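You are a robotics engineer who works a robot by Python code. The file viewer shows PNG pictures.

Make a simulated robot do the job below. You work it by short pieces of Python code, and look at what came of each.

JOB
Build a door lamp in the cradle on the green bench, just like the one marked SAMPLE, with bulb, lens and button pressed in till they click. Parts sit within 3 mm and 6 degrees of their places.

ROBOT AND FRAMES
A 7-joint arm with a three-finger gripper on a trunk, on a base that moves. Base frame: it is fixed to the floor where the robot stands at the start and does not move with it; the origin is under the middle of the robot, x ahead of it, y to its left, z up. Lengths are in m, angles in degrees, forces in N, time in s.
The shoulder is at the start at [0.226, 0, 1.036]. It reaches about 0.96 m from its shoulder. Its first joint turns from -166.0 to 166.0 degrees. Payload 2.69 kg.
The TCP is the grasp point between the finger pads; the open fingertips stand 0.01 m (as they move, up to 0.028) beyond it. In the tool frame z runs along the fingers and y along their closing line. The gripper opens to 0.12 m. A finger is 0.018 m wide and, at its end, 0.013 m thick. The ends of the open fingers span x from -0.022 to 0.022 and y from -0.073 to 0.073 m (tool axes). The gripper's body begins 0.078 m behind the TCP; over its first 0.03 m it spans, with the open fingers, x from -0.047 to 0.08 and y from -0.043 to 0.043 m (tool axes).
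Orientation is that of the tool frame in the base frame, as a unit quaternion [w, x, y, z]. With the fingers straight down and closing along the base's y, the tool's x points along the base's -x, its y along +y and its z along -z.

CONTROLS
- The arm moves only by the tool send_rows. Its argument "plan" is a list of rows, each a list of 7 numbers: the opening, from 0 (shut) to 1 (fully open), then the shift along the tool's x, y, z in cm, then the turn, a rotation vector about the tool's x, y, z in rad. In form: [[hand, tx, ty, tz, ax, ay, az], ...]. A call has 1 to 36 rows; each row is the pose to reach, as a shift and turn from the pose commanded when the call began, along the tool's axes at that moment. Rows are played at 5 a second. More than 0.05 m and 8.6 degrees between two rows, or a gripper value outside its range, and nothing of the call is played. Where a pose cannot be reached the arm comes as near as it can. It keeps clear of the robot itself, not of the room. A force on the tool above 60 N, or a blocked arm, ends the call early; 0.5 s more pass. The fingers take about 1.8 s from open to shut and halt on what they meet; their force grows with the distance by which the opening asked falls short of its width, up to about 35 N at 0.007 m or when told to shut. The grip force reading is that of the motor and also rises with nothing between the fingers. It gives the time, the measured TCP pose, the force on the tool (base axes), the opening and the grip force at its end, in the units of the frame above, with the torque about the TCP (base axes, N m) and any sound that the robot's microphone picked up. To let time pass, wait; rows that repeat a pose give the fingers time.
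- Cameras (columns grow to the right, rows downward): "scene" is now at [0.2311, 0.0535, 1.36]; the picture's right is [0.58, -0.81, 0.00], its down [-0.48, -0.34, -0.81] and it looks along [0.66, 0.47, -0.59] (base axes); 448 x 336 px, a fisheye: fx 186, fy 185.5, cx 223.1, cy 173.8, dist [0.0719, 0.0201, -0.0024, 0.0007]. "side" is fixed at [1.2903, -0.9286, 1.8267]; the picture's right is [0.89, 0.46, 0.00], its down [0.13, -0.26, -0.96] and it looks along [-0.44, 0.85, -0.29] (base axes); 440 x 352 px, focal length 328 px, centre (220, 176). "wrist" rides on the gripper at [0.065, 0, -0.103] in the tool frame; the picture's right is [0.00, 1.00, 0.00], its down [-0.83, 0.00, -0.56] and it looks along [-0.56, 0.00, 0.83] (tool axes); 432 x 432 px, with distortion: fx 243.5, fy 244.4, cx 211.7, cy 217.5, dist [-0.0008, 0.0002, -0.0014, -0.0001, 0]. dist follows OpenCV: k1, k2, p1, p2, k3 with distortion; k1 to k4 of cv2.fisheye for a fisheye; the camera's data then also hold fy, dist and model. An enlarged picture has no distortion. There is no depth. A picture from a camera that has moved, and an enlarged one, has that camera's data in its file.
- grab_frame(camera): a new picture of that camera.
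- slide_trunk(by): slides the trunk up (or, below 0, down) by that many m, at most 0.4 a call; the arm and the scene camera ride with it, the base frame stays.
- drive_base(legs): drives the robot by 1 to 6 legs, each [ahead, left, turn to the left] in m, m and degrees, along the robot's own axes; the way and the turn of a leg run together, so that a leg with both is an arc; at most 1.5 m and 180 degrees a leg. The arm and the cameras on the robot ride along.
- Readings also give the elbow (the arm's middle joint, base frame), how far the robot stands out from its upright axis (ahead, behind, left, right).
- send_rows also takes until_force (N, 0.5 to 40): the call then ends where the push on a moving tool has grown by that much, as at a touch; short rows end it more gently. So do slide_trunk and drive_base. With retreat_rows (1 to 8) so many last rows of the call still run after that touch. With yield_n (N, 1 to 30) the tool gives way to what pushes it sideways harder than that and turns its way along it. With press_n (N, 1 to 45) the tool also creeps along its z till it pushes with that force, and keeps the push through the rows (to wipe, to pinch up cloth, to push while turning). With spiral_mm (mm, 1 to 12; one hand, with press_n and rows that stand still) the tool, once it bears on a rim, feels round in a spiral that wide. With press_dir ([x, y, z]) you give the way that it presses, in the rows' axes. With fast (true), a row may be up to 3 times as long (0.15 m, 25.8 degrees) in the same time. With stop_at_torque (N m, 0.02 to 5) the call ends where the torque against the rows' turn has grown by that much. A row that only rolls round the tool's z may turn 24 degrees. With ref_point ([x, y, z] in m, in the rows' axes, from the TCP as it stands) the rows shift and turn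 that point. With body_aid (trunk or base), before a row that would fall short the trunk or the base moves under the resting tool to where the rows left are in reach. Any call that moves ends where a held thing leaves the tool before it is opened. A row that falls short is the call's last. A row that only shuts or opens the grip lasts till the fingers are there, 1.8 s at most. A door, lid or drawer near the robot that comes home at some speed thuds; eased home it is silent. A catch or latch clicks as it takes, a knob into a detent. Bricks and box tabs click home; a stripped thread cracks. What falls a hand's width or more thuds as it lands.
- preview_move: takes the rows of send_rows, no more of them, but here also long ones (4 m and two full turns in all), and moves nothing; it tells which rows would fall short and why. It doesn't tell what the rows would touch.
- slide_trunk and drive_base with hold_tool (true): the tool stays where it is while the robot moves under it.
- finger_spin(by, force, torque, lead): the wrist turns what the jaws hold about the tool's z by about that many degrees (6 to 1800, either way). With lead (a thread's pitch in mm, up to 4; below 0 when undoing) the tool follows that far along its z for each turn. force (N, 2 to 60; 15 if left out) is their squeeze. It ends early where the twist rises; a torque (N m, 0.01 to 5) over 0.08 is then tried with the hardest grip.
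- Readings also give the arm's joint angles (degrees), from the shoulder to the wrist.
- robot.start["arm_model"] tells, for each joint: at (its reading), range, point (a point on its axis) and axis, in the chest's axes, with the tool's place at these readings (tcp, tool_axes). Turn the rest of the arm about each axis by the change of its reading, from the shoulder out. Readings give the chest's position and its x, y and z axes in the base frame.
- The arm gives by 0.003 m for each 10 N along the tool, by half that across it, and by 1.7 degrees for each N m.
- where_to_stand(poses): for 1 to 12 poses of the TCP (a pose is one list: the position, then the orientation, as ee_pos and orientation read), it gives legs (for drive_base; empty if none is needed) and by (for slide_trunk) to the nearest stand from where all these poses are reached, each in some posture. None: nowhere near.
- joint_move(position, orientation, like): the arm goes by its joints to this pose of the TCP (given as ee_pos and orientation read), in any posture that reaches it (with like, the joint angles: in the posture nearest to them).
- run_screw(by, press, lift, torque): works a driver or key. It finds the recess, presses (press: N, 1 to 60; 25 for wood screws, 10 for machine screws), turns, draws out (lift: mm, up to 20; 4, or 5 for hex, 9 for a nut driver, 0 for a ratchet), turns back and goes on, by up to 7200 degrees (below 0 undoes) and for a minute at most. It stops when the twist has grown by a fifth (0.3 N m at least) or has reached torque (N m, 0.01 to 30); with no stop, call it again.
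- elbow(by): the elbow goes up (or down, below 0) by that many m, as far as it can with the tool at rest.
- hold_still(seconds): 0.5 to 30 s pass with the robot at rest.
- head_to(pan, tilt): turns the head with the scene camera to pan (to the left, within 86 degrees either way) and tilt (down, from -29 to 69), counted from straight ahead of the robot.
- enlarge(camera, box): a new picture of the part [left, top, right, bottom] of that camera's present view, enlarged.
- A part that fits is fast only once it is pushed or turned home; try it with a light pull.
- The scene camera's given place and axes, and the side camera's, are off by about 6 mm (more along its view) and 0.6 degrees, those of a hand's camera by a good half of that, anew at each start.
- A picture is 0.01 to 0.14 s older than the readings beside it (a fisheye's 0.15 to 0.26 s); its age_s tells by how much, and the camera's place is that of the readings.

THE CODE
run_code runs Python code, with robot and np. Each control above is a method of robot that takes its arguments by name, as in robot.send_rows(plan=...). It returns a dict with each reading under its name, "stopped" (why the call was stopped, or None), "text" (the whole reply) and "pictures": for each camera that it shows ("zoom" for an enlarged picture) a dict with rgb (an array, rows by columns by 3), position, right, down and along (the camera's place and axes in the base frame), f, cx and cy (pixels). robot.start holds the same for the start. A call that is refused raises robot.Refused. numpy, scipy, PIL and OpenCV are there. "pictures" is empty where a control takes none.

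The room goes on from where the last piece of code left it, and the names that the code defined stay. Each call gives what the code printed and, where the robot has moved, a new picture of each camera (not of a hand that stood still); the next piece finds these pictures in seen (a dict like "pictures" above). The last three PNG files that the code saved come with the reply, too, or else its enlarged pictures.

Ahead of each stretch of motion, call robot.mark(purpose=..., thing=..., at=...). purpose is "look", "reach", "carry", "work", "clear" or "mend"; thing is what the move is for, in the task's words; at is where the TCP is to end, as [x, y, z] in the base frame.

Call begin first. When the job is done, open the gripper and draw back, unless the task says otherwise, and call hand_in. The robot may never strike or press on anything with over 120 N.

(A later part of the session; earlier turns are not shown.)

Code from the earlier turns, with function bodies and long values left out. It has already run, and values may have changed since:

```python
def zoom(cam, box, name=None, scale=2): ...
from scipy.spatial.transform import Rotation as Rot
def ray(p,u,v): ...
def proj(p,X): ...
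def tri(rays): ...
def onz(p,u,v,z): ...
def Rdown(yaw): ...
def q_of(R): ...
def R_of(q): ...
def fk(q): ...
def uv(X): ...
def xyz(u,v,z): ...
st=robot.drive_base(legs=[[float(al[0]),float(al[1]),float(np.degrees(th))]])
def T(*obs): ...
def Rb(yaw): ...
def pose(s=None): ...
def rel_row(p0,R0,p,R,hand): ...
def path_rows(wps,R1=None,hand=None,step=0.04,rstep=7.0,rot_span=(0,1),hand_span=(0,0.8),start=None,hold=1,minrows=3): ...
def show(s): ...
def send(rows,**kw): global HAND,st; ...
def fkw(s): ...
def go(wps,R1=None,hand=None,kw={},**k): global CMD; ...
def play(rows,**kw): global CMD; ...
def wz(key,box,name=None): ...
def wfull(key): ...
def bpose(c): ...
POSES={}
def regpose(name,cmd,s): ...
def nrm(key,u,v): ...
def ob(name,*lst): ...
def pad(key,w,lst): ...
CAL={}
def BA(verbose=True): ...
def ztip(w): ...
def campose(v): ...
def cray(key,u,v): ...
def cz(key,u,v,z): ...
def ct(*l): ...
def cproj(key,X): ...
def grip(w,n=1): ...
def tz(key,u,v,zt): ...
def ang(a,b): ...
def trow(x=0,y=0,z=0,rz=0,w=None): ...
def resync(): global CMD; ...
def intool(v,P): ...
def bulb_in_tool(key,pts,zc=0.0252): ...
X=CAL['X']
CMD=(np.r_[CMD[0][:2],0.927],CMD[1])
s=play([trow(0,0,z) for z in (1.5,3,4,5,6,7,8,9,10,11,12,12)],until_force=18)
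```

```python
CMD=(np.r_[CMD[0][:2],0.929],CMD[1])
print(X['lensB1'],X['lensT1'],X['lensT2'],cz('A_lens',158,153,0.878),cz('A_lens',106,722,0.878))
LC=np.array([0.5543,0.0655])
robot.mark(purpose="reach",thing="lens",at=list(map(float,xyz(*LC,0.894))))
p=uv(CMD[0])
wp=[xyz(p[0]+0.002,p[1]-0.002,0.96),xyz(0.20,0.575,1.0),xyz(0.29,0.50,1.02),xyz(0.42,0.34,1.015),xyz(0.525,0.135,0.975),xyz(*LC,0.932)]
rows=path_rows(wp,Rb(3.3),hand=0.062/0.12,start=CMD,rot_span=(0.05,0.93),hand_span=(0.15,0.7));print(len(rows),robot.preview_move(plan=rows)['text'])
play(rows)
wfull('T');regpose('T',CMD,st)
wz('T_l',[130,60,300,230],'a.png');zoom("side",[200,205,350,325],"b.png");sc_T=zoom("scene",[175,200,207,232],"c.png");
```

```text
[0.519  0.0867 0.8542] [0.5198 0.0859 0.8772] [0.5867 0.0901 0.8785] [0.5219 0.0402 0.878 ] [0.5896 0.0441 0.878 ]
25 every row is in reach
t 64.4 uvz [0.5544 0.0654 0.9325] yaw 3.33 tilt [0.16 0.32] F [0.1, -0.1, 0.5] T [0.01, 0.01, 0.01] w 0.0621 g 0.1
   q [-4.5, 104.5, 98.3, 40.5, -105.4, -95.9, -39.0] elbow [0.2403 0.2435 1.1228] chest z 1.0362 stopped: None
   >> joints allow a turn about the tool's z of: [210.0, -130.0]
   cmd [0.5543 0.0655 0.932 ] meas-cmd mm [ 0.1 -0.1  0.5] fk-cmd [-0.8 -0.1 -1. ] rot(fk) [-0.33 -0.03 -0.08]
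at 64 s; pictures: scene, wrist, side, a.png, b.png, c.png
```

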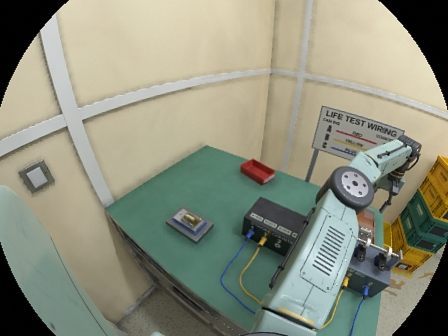

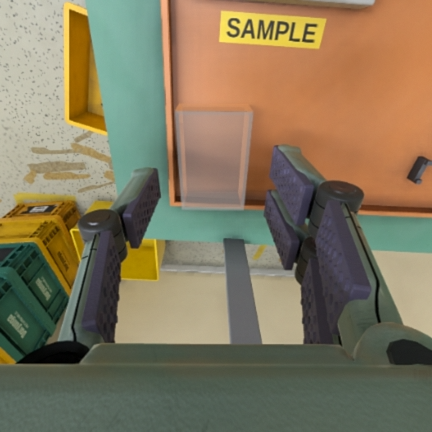

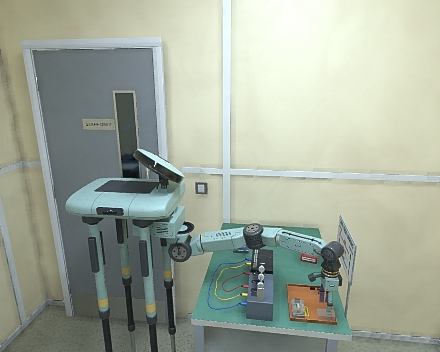

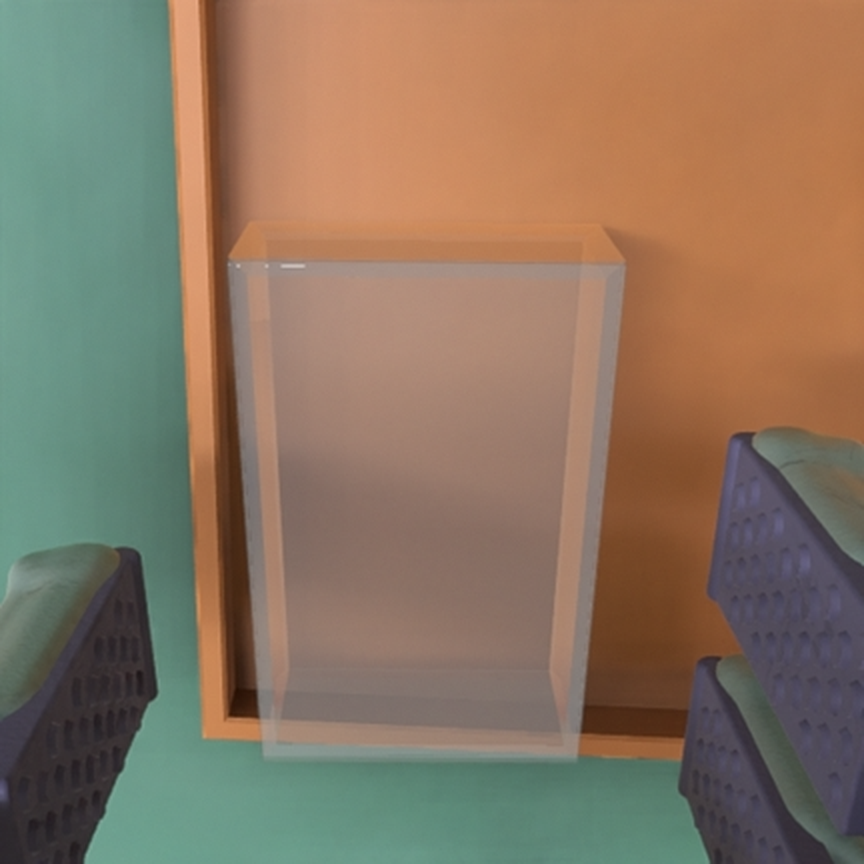

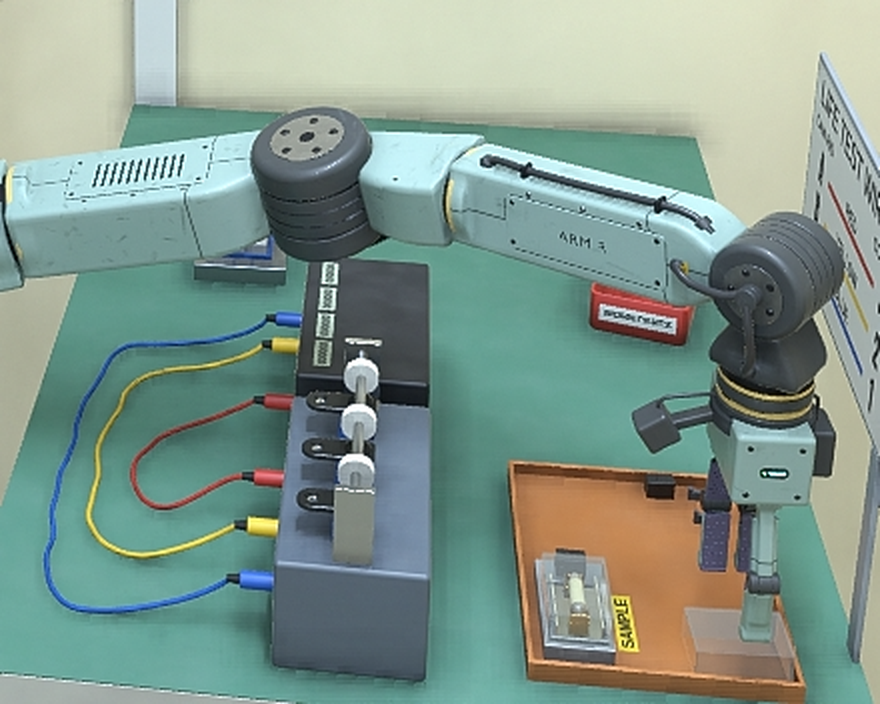

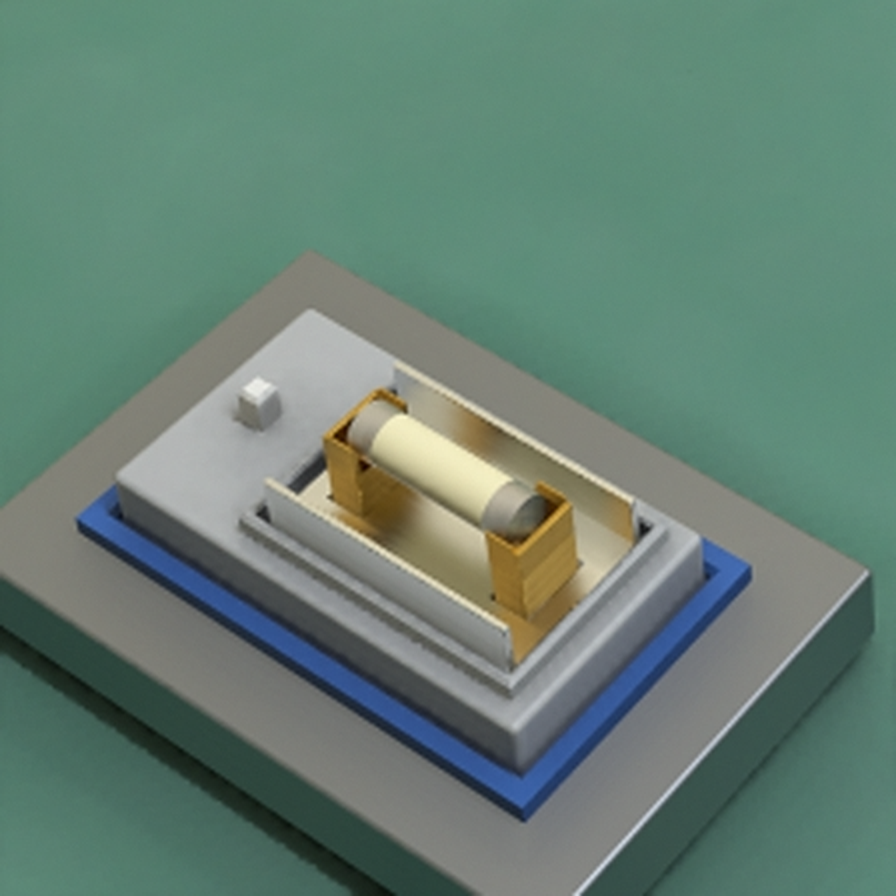

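```python
ob('lensT1',('T_l',628,263));ob('lensT2',('T_l',578,760));ob('lensB1',('T_l',600,223));ob('t_fr',('T_l',201,738));ob('t_fri',('T_l',224,717))
ob('lensT3',('T_l',227,260),('A_lens',158,153));ob('lensT4',('T_l',264,758),('A_lens',106,722))
BA(False);X=CAL['X'];zf=X['s1'][2]
zl=np.mean([X['lensT%d'%i][2] for i in (1,2,3,4)]);print(zf,zl)
c=np.array([intool('T',cz('T_l',*p,zl)) for p in [(227,260),(628,263),(578,760),(264,758)]]);print(c,c.mean(0),ang((c[2]+c[3])/2,(c[0]+c[1])/2))
m=c.mean(0);rz=ang((c[2]+c[3])/2,(c[0]+c[1])/2)
dz=m[2]+(zl-zf)*1000-12.0-28.2;print(dz)
if abs(m[0])<3 and abs(m[1])<3 and abs(rz)<2 and 34<dz<41:
    play([trow(m[0]*k,m[1]*k,dz*f,rz*k) for f,k in ((.15,.4),(.45,.8),(.75,1),(.94,1),(1,1),(1,1))])
    wfull('U0');regpose('U0',CMD,st);wz('U0_l',[130,95,300,265],'a.png')
    if st['stopped'] is None and abs(st['ft_force'][2])<3:
        grip(0.039)
        wfull('U');regpose('U',CMD,st);wz('U_l',[130,95,300,265],'b.png')
    zoom("side",[200,205,350,325],"c.png")
```

```text
tc [ 0.062  -0.0013 -0.0993] +- [0.0003 0.0003 0.0007] drot [-0.2672 -0.0502 -0.1229] +- [0.0982 0.099  0.0856] rms 0.41148789481461717
zt {'A': 0.0198, 'B': 0.0259, 'C': 0.0266, 'H': 0.0281, 'O': 0.0279, 'Z': 0.0099} [0.0456 0.0001 0.002 ]
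A [-0.15  0.36  0.07] [-0.01  0.03 -0.03]
B [ 0.13  0.   -0.13] [ 0.03 -0.03  0.02]
C [ 0.2  -0.24 -0.07] [ 0.   -0.02  0.  ]
E [-0.23  0.05 -0.01] [-0.02 -0.01  0.01]
F [ 0.17  0.08 -0.03] [ 0.01 -0.   -0.  ]
G [0.18 0.09 0.04] [ 0.01 -0.   -0.01]
G2 [-0.2  -0.22  0.  ] [-0.    0.01  0.03]
H [-0.1   0.16 -0.06] [ 0.    0.01 -0.  ]
I0 [ 0.12 -0.46  0.23] [-0.   -0.01 -0.01]
J [ 0.12 -0.   -0.01] [-0.    0.   -0.01]
K [0.25 0.03 0.04] [-0.01  0.01  0.  ]
N [-0.26  0.04 -0.08] [-0.   -0.   -0.01]
O [-0.06  0.19  0.13] [ 0.01 -0.02  0.02]
Q [-0.04 -0.09  0.04] [ 0. -0. -0.]
T [-0.11 -0.02 -0.09] [-0.01  0.   -0.02]
Z [-0.04 -0.01 -0.07] [-0.    0.04  0.01]
0.8541835494963251 0.8792482127645708
[[ 33.7714 -22.9279  52.3247]
 [ 33.6327  22.9939  52.5117]
 [-33.7526  22.5319  52.5874]
 [-33.5442 -23.0028  52.4019]] [ 0.0268 -0.1012 52.4564] 0.22838305835168873
37.32107881984541
t 65.8 uvz [0.5554 0.0652 0.8953] yaw 3.56 tilt [0.06 0.45] F [-0.8, -0.5, -0.2] T [0.01, 0.01, 0.0] w 0.0621 g 0.1
   q [-5.7, 102.4, 100.3, 43.4, -105.6, -92.2, -40.2] elbow [0.2483 0.2538 1.1086] chest z 1.0363 stopped: None
   >> joints allow a turn about the tool's z of: [210.0, -130.0]
   cmd [0.5543 0.0654 0.8947] meas-cmd mm [ 1.2 -0.2  0.6] fk-cmd [ 0.7  0.5 -0.4] rot(fk) [-0.35 -0.12 -0.35]
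t 67.0 uvz [0.5554 0.0653 0.8954] yaw 2.97 tilt [0.06 0.45] F [-1.0, 0.3, 0.0] T [0.0, 0.02, 0.02] w 0.046 g 34.7
   q [-5.7, 102.4, 100.2, 43.4, -105.5, -92.3, -39.7] elbow [0.2483 0.2538 1.1086] chest z 1.0363 stopped: None
   >> mean force: [0.17, -0.02, 0.08]
   >> joints allow a turn about the tool's z of: [210.0, -130.0]
   cmd [0.5543 0.0654 0.8947] meas-cmd mm [ 1.1 -0.1  0.7] fk-cmd [ 0.6  0.6 -0. ] rot(fk) [-0.39 -0.11  0.17]
at 67 s; pictures: scene, wrist, side, a.png, b.png, c.png
```

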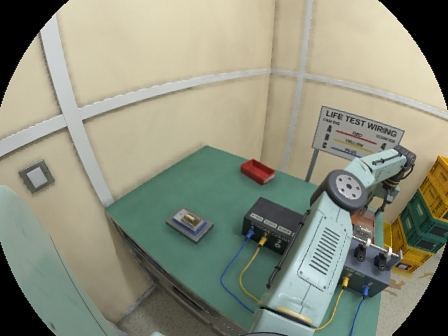

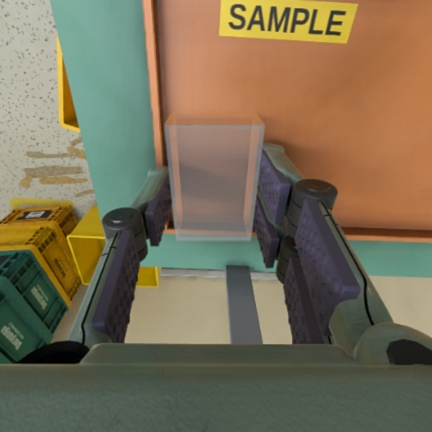

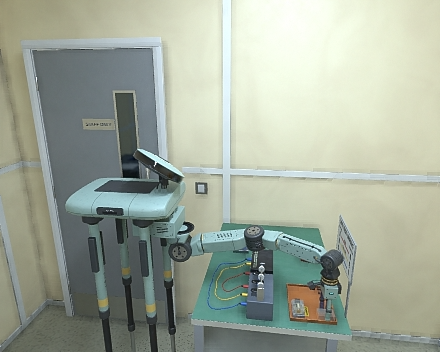

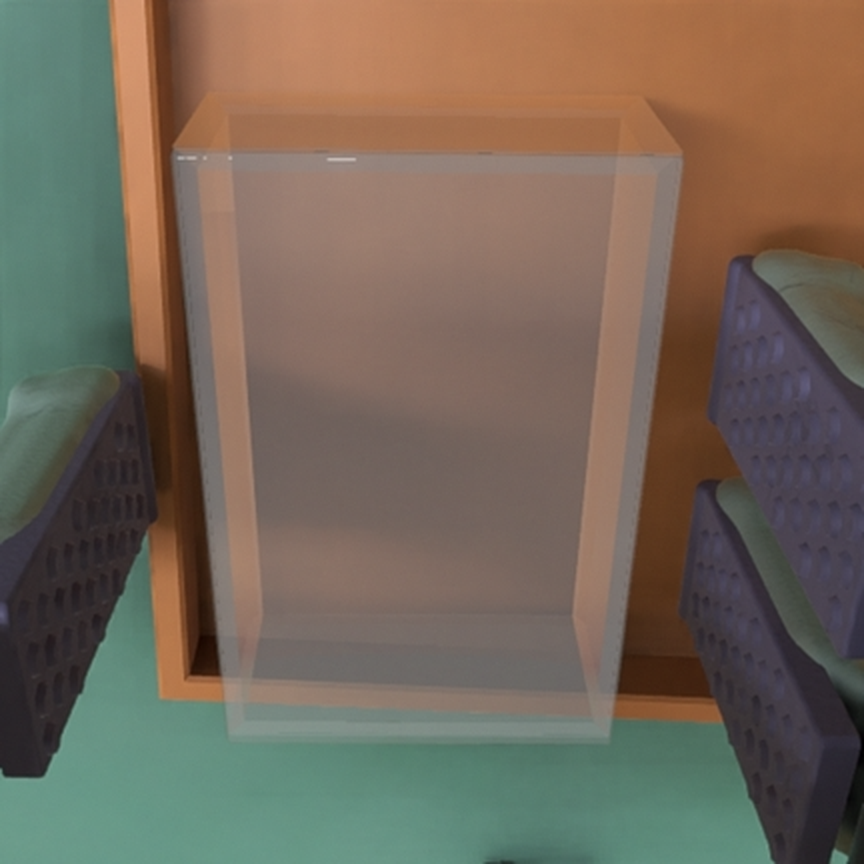

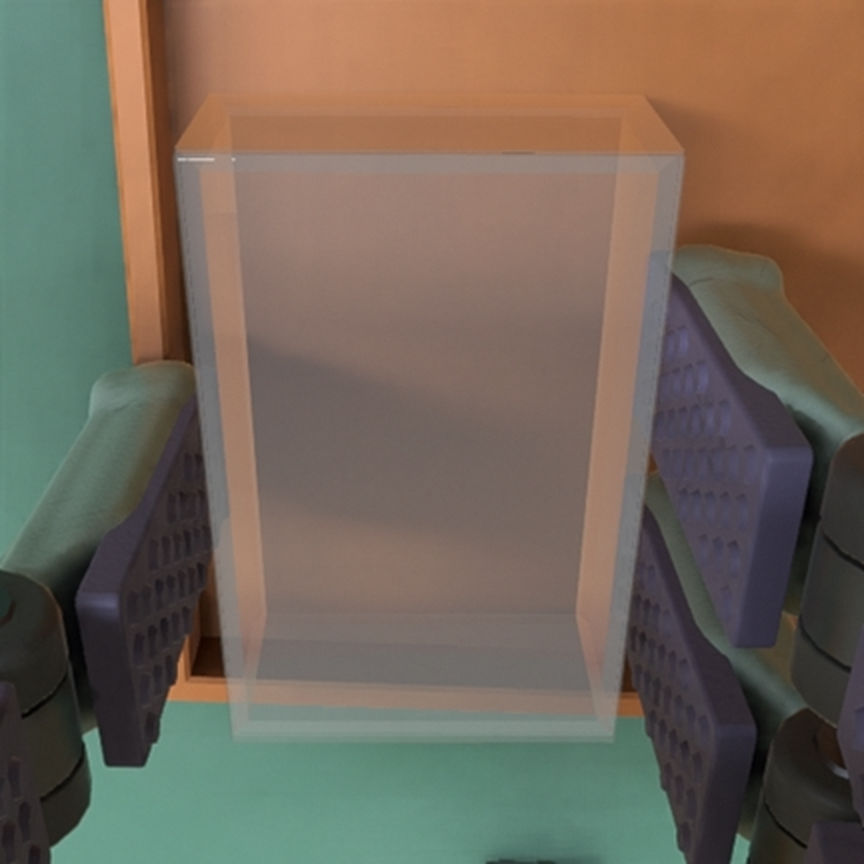

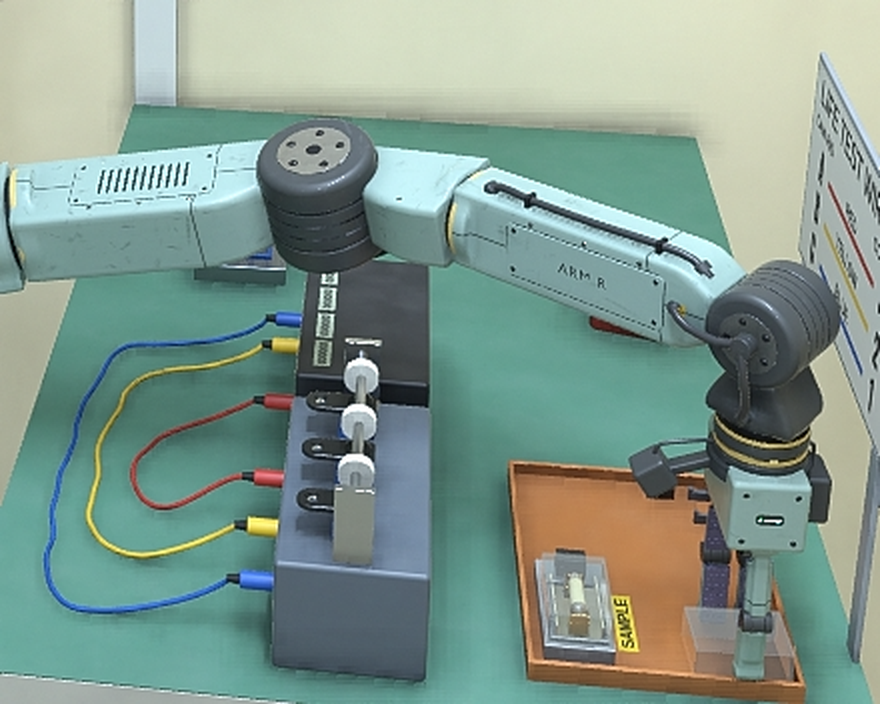

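```python
robot.mark(purpose="carry",thing="lens",at=list(map(float,xyz(0.159,0.608,0.921))))
p=uv(CMD[0])
wp=[xyz(p[0]-0.002,p[1]+0.003,0.93),xyz(0.52,0.15,0.985),xyz(0.42,0.36,1.028),xyz(0.27,0.53,1.025),xyz(0.18,0.595,0.99),xyz(0.159,0.608,0.948)]
rows=path_rows(wp,Rb(90.6),start=CMD,rot_span=(0.08,0.92));print(len(rows),robot.preview_move(plan=rows)['text'])
play(rows)
wfull('V');regpose('V',CMD,st)
wz('V_l',[115,45,315,245],'a.png');wz('V_l2',[155,70,275,190],'b.png');zoom("scene",[170,195,210,235],"c.png");
```

```text
27 every row is in reach
t 72.8 uvz [0.1594 0.6071 0.9485] yaw 90.75 tilt [0.17 0.55] F [-0.5, 0.5, -0.7] T [-0.01, 0.02, -0.01] w 0.046 g 34.6
   q [-110.8, 104.6, 77.4, 110.7, -107.7, -96.0, -93.1] elbow [-0.202   0.5881  1.134 ] chest z 1.0355 stopped: None
   >> joints allow a turn about the tool's z of: [270.0, -50.0]
   cmd [0.159 0.608 0.948] meas-cmd mm [ 0.4 -0.9  0.5] fk-cmd [ 0.3 -0.2  0.6] rot(fk) [ 0.24 -0.48 -0.11]
at 73 s; pictures: scene, wrist, side, a.png, b.png, c.png
```

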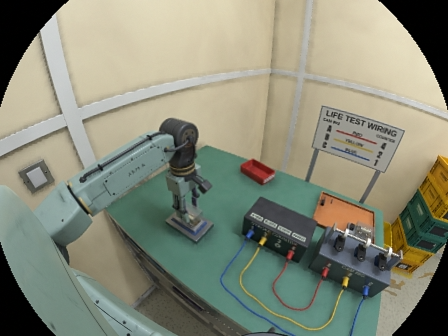

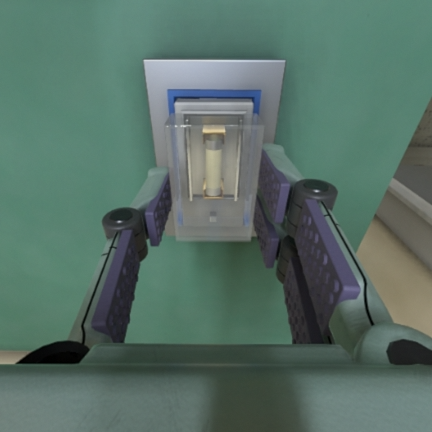

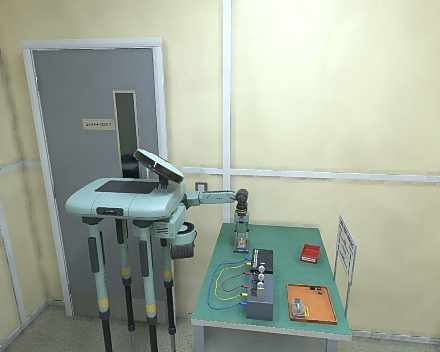

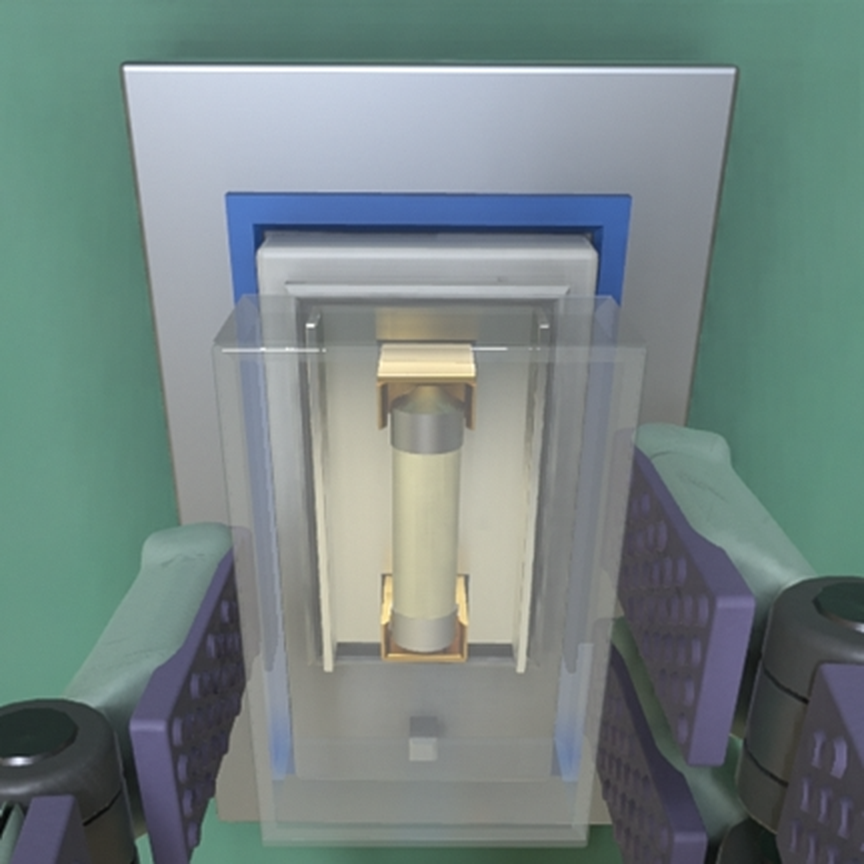

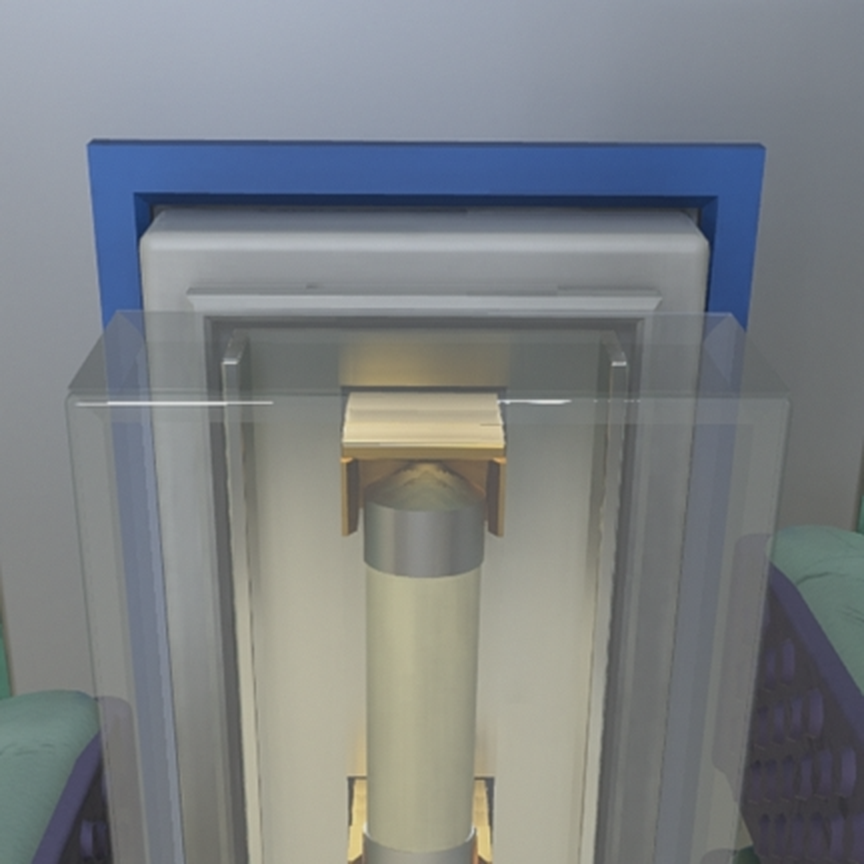

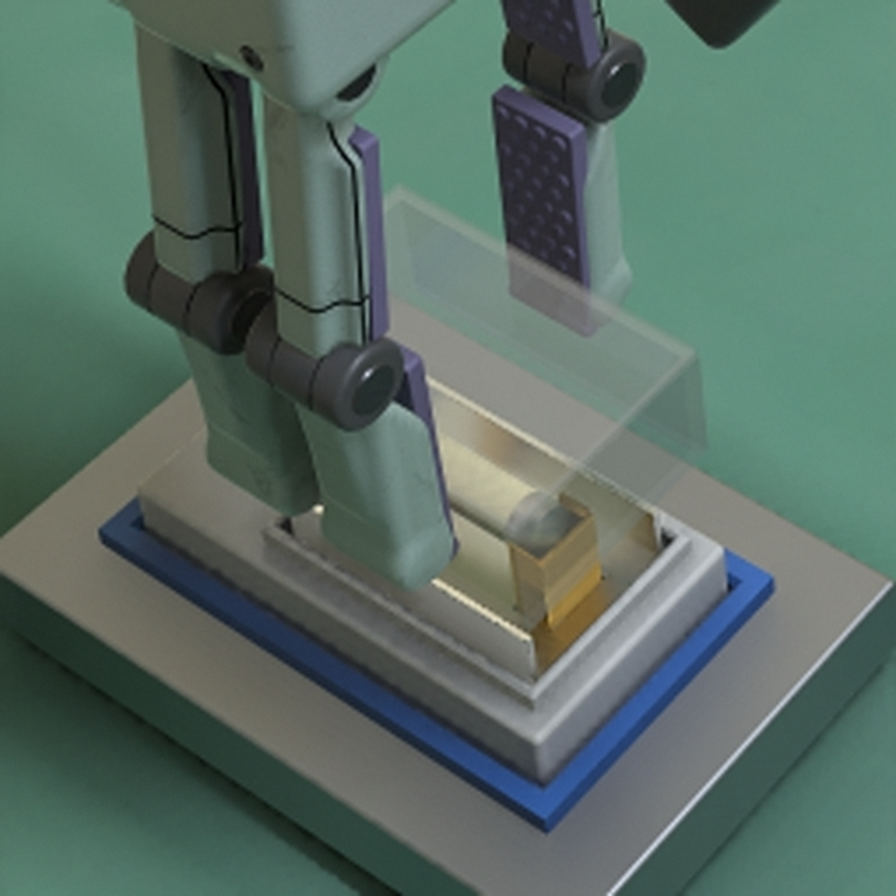

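```python
def regpose(name,cmd,s):
    pm,Rm=pose(s);pf,Rf=fkw(s)
    p=0.3*cmd[0]+0.3*pm+0.4*pf
    R=Rot.concatenate([Rm,Rf]).mean([0.45,0.55])
    POSES[name]=bpose((p,R))
regpose('V',CMD,st)
ob('cr_a',('V_l2',87,145));ob('cr_b',('V_l2',767,149));ob('cr_c',('V_l2',134,192));ob('cr_d',('V_l2',719,196));ob('cp_a',('V_l',122,65));ob('cp_b',('V_l',738,68));ob('cr_g',('V_l',273,779));ob('cr_h',('V_l',575,782))
BA(False);X=CAL['X']
def TT(v,key,pts,z): return np.array([intool(v,cz(key,*p,z)) for p in pts])
a=TT('V','V_l2',[(342,443),(505,444)],0.8978);b=TT('V','V_l',[(383,661),(466,662)],0.8978);print('backs',a,b,(a.mean(0)+b.mean(0))/2,ang(b.mean(0),a.mean(0)))
print('cheek',TT('V','V_l2',[(342,536),(504,537)],0.8983))
r=TT('V','V_l2',[(187,296),(663,299)],0.8835);print('rim',r,r.mean(0),ang(r[0],r[1])-90)
r=TT('V','V_l2',[(138,244),(711,248)],0.8800);print('housing',r,r.mean(0),ang(r[0],r[1])-90)
print('housing far',TT('V','V_l',[(291,779),(556,781)],0.880))
for zt_ in (0.0153,0.016):
    c=np.array([tz('V_l',*p,zt_) for p in [(213,346),(646,348),(585,847),(263,845)]])*1000;print('lens top',c,c.mean(0),ang((c[2]+c[3])/2,(c[0]+c[1])/2))
c=np.array([tz('V_l2',*p,0.0403) for p in [(118,310),(733,314)]])*1000;print('lens bottom',c,c.mean(0))
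print(np.array([tz('U_l',*p,0.0403) for p in [(210,94),(643,97),(231,115),(619,117),(267,613),(577,615)]])*1000)
print('vertical in tool',CAL['ps']['V'][1].inv().apply([0,0,-1]))
```

```text
tc [ 0.062  -0.0013 -0.0995] +- [0.0003 0.0003 0.0007] drot [-0.226  -0.0591 -0.1182] +- [0.0963 0.0979 0.0853] rms 0.44154660817941577
zt {'A': 0.0198, 'B': 0.026, 'C': 0.0266, 'H': 0.0282, 'O': 0.0279, 'Z': 0.0099} [0.0457 0.0002 0.0019]
A [-0.11  0.4   0.09] [-0.01  0.02 -0.03]
B [ 0.16  0.04 -0.16] [ 0.03 -0.04  0.02]
C [ 0.2  -0.25 -0.12] [ 0.   -0.02  0.  ]
E [-0.19  0.06  0.02] [-0.02 -0.    0.01]
F [ 0.22  0.05 -0.03] [ 0.01 -0.   -0.01]
G [0.23 0.07 0.04] [ 0.01  0.   -0.01]
G2 [-0.17 -0.24  0.34] [ 0.   -0.02  0.02]
H [-0.13  0.12 -0.05] [ 0.01  0.01 -0.  ]
I0 [ 0.08 -0.47  0.24] [ 0.   -0.01 -0.01]
J [0.13 0.02 0.02] [-0.    0.   -0.01]
K [0.26 0.08 0.08] [-0.01  0.02  0.  ]
N [-0.25  0.1  -0.04] [-0.    0.01 -0.02]
O [-0.09  0.21  0.14] [ 0.01 -0.02  0.02]
Q [-0.01 -0.09  0.07] [ 0. -0. -0.]
T [-0.09 -0.06 -0.09] [-0.   -0.   -0.02]
V [-0.21 -0.07 -0.58] [-0.02  0.05  0.03]
Z [-0.02 -0.01 -0.03] [-0.    0.02  0.01]
backs [[23.0045 -6.8682 49.8414]
 [22.9994  6.6692 49.7955]] [[-22.7634  -6.8195  50.2078]
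 [-22.853    6.7185  50.1625]] [ 0.0969 -0.075  50.0018] -0.06128442661308528
cheek [[15.3844 -6.9821 49.4028]
 [15.38    6.8319 49.356 ]]
rim [[ 31.6916 -20.6864  64.1193]
 [ 31.6638  20.7352  63.9789]] [31.6777  0.0244 64.0491] 0.03849560289873466
housing [[ 35.2731 -25.1098  67.6057]
 [ 35.2059  25.044   67.4361]] [35.2395 -0.0329 67.5209] 0.07675885159379447
housing far [[-59.7858 -26.0032  68.37  ]
 [-59.8523  26.2129  68.1934]]
lens top [[ 34.7876 -22.8302  15.3   ]
 [ 34.7982  22.6249  15.3   ]
 [-32.8841  22.5266  15.3   ]
 [-32.7825 -22.8462  15.3   ]] [ 0.9798 -0.1312 15.3   ] 0.0483955334151889
lens top [[ 34.6217 -22.9618  16.    ]
 [ 34.6324  22.7706  16.    ]
 [-33.4628  22.6717  16.    ]
 [-33.3605 -22.9779  16.    ]] [ 0.6077 -0.1244 16.    ] 0.048395533415191004
lens bottom [[ 35.103  -23.0757  40.3   ]
 [ 35.034   22.8678  40.3   ]] [35.0685 -0.1039 40.3   ]
[[ 34.9674 -23.111   40.3   ]
 [ 34.8802  22.7578  40.3   ]
 [ 32.8745 -21.0525  40.3   ]
 [ 32.8641  20.4086  40.3   ]
 [-31.0106 -21.2054  40.3   ]
 [-31.1062  20.8706  40.3   ]]
vertical in tool [0.008  0.0034 1.    ]
at 73 s; pictures: none, as the robot has not moved
```

```python
play([trow(-0.9,0.1,z) for z in (3,9,15,19,21,21)])
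wfull('W');regpose('W',CMD,st)
wz('W_l',[115,60,315,260],'a.png');wz('W_l2',[155,80,275,200],'b.png');
```

```text
t 74.1 uvz [0.1595 0.6086 0.9295] yaw 90.75 tilt [0.17 0.55] F [0.2, -0.2, -0.4] T [-0.02, -0.01, -0.02] w 0.046 g 34.7
   q [-111.0, 103.5, 79.7, 111.9, -105.9, -94.1, -93.3] elbow [-0.1964  0.5887  1.1271] chest z 1.0374 stopped: None
   >> joints allow a turn about the tool's z of: [260.0, -70.0]
   cmd [0.1589 0.6089 0.927 ] meas-cmd mm [ 0.6 -0.3  2.5] fk-cmd [ 0.1 -0.5  0.2] rot(fk) [ 0.18 -0.49 -0.08]
at 74 s; pictures: scene, wrist, side, a.png, b.png
```

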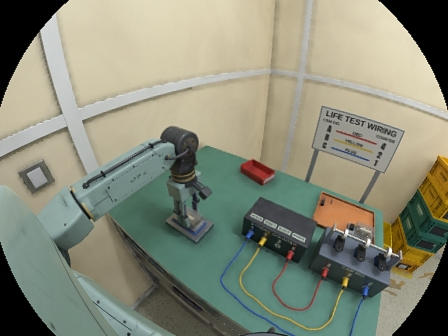

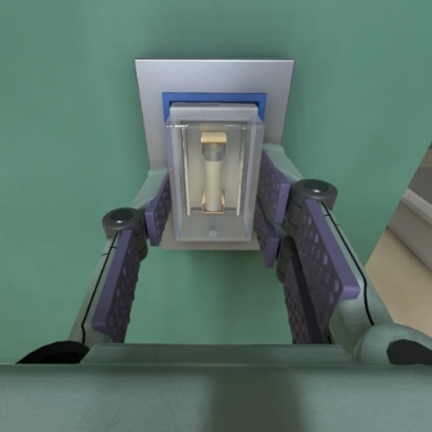

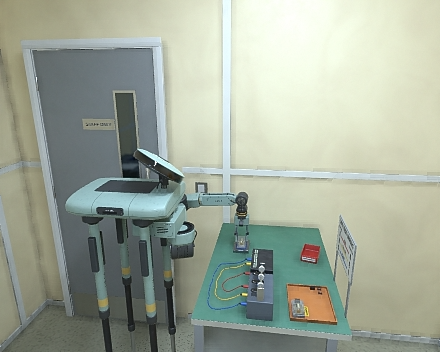

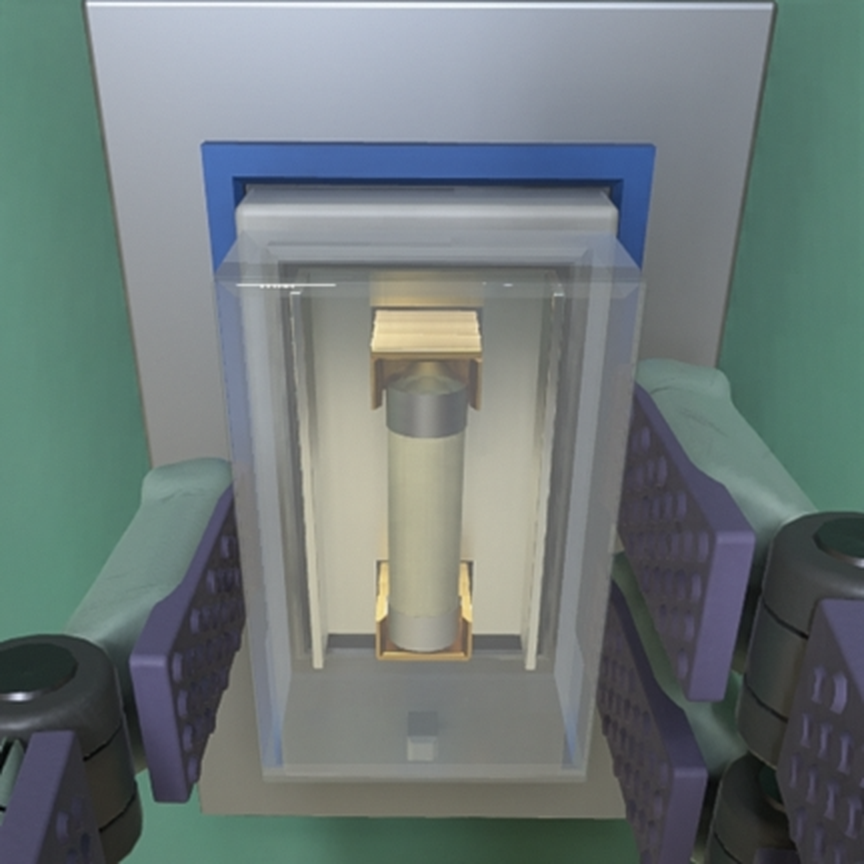

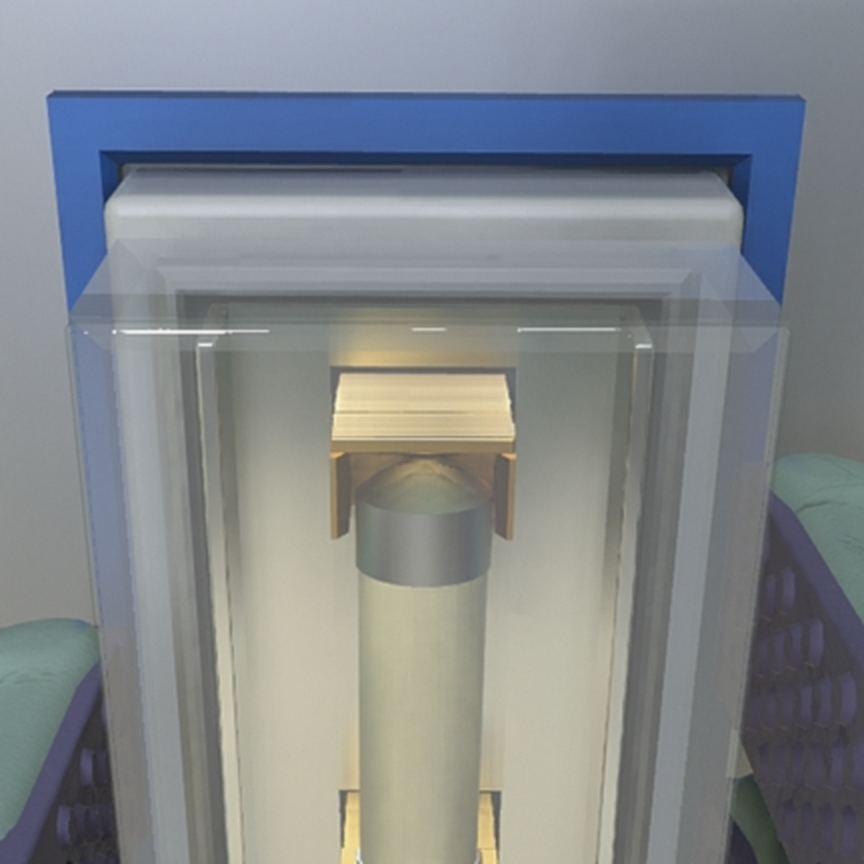

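```python
best=None
for z in np.arange(0.027,0.032,0.0001):
    a=np.array([tz('W_l2',*p,z-0.00018) for p in [(331,436),(515,437)]])*1000;b=np.array([tz('W_l',*p,z+0.00018) for p in [(377,659),(470,660)]])*1000
    e=abs(np.linalg.norm(a.mean(0)-b.mean(0))-45.8)
    if best is None or e<best[0]: best=(e,z,(a.mean(0)+b.mean(0))/2,ang(b.mean(0),a.mean(0)))
print(best)
dx=best[2][0]+0.1-1.0;dy=best[2][1]+0.05+0.12;print(dx,dy)
if abs(dx)<0.8 and abs(dy)<0.8:
    s=play([trow(dx,dy,z) for z in (1,2.2,3.4,4.5,5.5,6.5,7.3,7.3)],until_force=4)
    if s['stopped']: resync()
    wfull('X');regpose('X',CMD,st)
    wz('X_l',[115,60,315,260],'a.png');wz('X_l2',[155,80,275,200],'b.png');zoom("scene",[175,200,207,232],"c.png")
```

```text
(np.float64(0.012328453948228457), np.float64(0.03049999999999998), array([ 0.5576, -0.2573, 30.5   ]), np.float64(0.03281070370231711))
-0.34238179540884206 -0.08731299101690854
t 76.1 uvz [0.1596 0.6085 0.9241] yaw 90.75 tilt [0.24 0.45] F [-0.1, -0.7, 0.0] T [-0.03, -0.02, -0.03] w 0.046 g 34.8
   q [-111.0, 103.0, 80.1, 112.1, -105.3, -93.9, -93.4] elbow [-0.2013  0.589   1.1229] chest z 1.0374 stopped: stopped in row 8: the force on the tool changed by as much as was asked; the commanded pose now lies on the row's line, as far along as the tool got
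   >> joints allow a turn about the tool's z of: [260.0, -80.0]
   >> heard: snap
   >> stopped in row 8: the force on the tool changed by as much as was asked; the commanded pose now lies on the row's line, as far along as the tool got
   cmd [0.159  0.6092 0.9197] meas-cmd mm [ 0.7 -0.7  4.4] fk-cmd [-0.1 -0.3  2.6] rot(fk) [ 0.17 -0.49 -0.12]
resync [0.159  0.6092 0.9232]
at 76 s; pictures: scene, wrist, side, a.png, b.png, c.png
```

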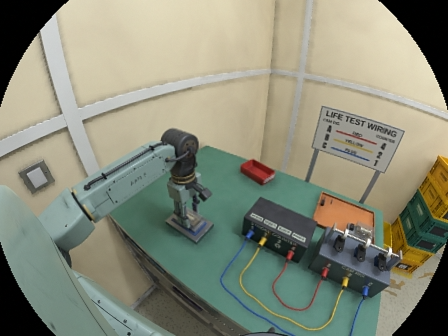

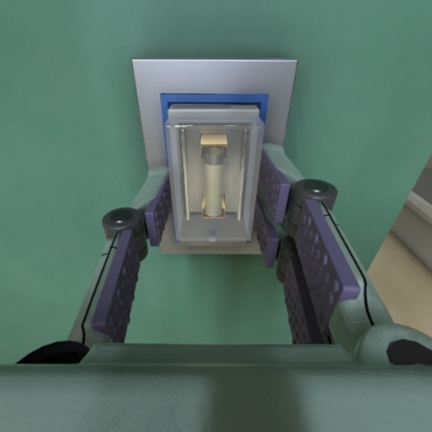

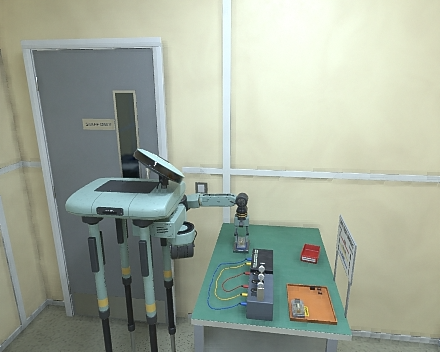

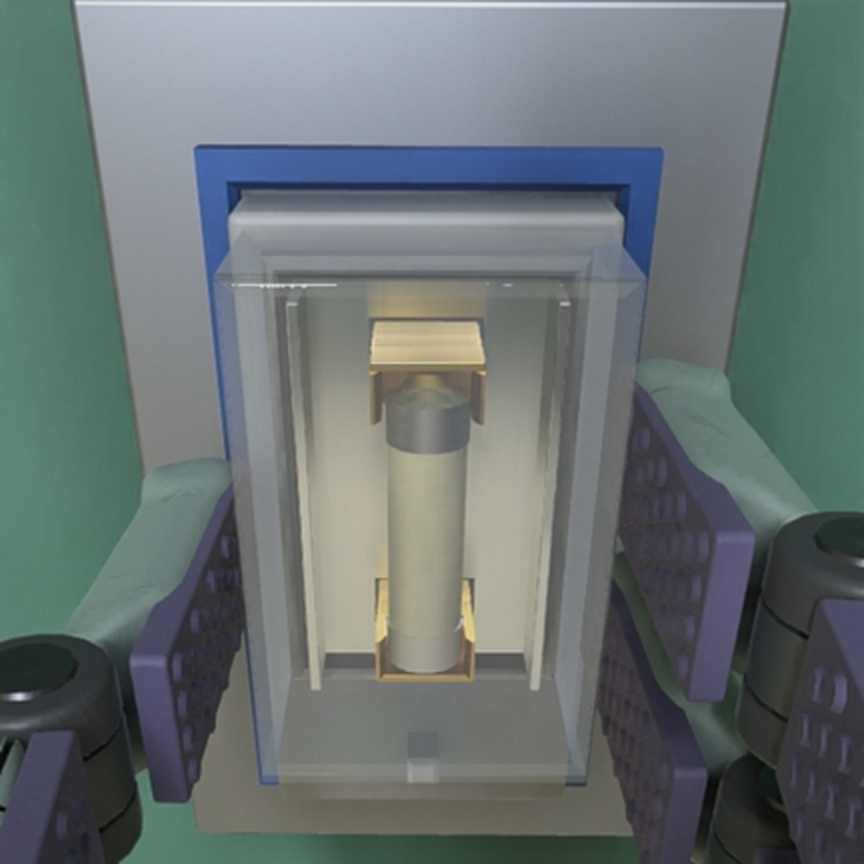

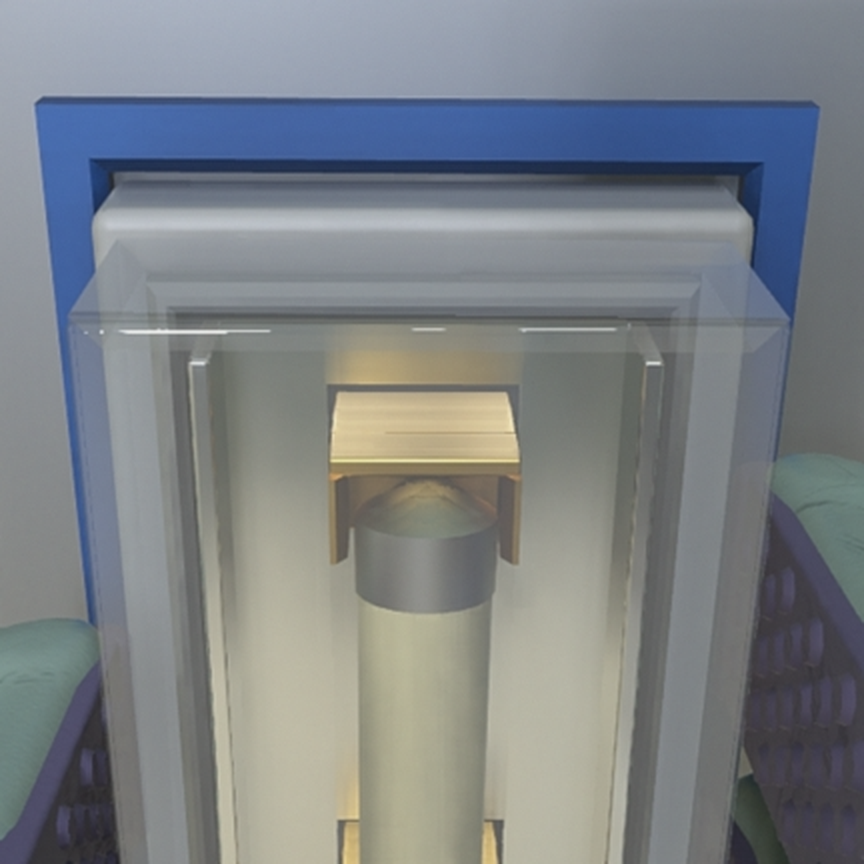

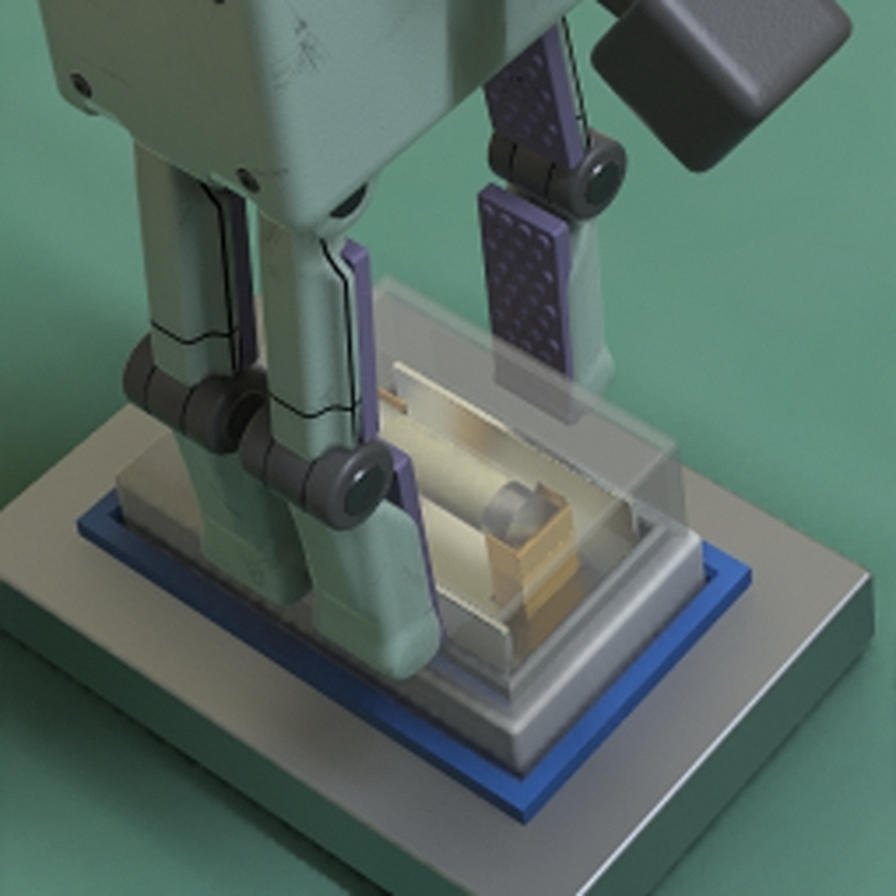

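```python
def depth_by_len(key,pa,pb,L,lo,hi,tilt=0.0):
    best=None
    for z in np.arange(lo,hi,0.00005):
        a=np.array([tz(key,*p,z-tilt) for p in pa]).mean(0)*1000;b=np.array([tz(key,*p,z+tilt) for p in pb]).mean(0)*1000
        e=abs(np.linalg.norm(a-b)-L)
        if best is None or e<best[0]: best=(e,(a+b)/2)
    return best[1]
print('clips',depth_by_len('X_l',[(371,362),(485,363)],[(377,681),(473,682)],45.8,0.02,0.035))
print('refl wall top',depth_by_len('X_l',[(291,304),(565,306)],[(315,690),(535,691)],55.7,0.02,0.04))
print('lens top',depth_by_len('X_l',[(213,281),(646,283)],[(263,780),(585,782)],68,0.01,0.025))
CMD=(np.r_[CMD[0][:2],0.922],CMD[1])
robot.mark(purpose="work",thing="lens",at=list(map(float,xyz(0.159,0.609,0.921))))
s=play([trow(0,0,z) for z in (1.2,2.4,3.5,4.5,5.5,6.5,7,7)],until_force=16)
if s['stopped']: resync()
wfull('Y');regpose('Y',CMD,st)
wz('Y_l',[115,60,315,260],'a.png');zoom("scene",[175,200,207,232],"c.png");
```

```text
clips [ 0.3992 -0.0787 25.15  ]
refl wall top [ 1.1168 -0.0676 29.    ]
lens top [ 0.6646 -0.1249 16.    ]
t 77.9 uvz [0.1599 0.6087 0.9236] yaw 90.75 tilt [-0.27  0.37] F [-1.1, -1.4, 11.0] T [-0.26, 0.19, 0.05] w 0.046 g 34.3
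   q [-110.6, 102.9, 80.4, 111.7, -105.4, -94.2, -93.3] elbow [-0.199   0.5896  1.1247] chest z 1.0366 stopped: None
   >> joints allow a turn about the tool's z of: [260.0, -80.0]
   cmd [0.159  0.6092 0.915 ] meas-cmd mm [ 1.  -0.5  8.6] fk-cmd [ 0.5 -0.3  5.6] rot(fk) [-0.27 -0.17 -0.06]
at 78 s; pictures: scene, wrist, side, a.png, c.png
```

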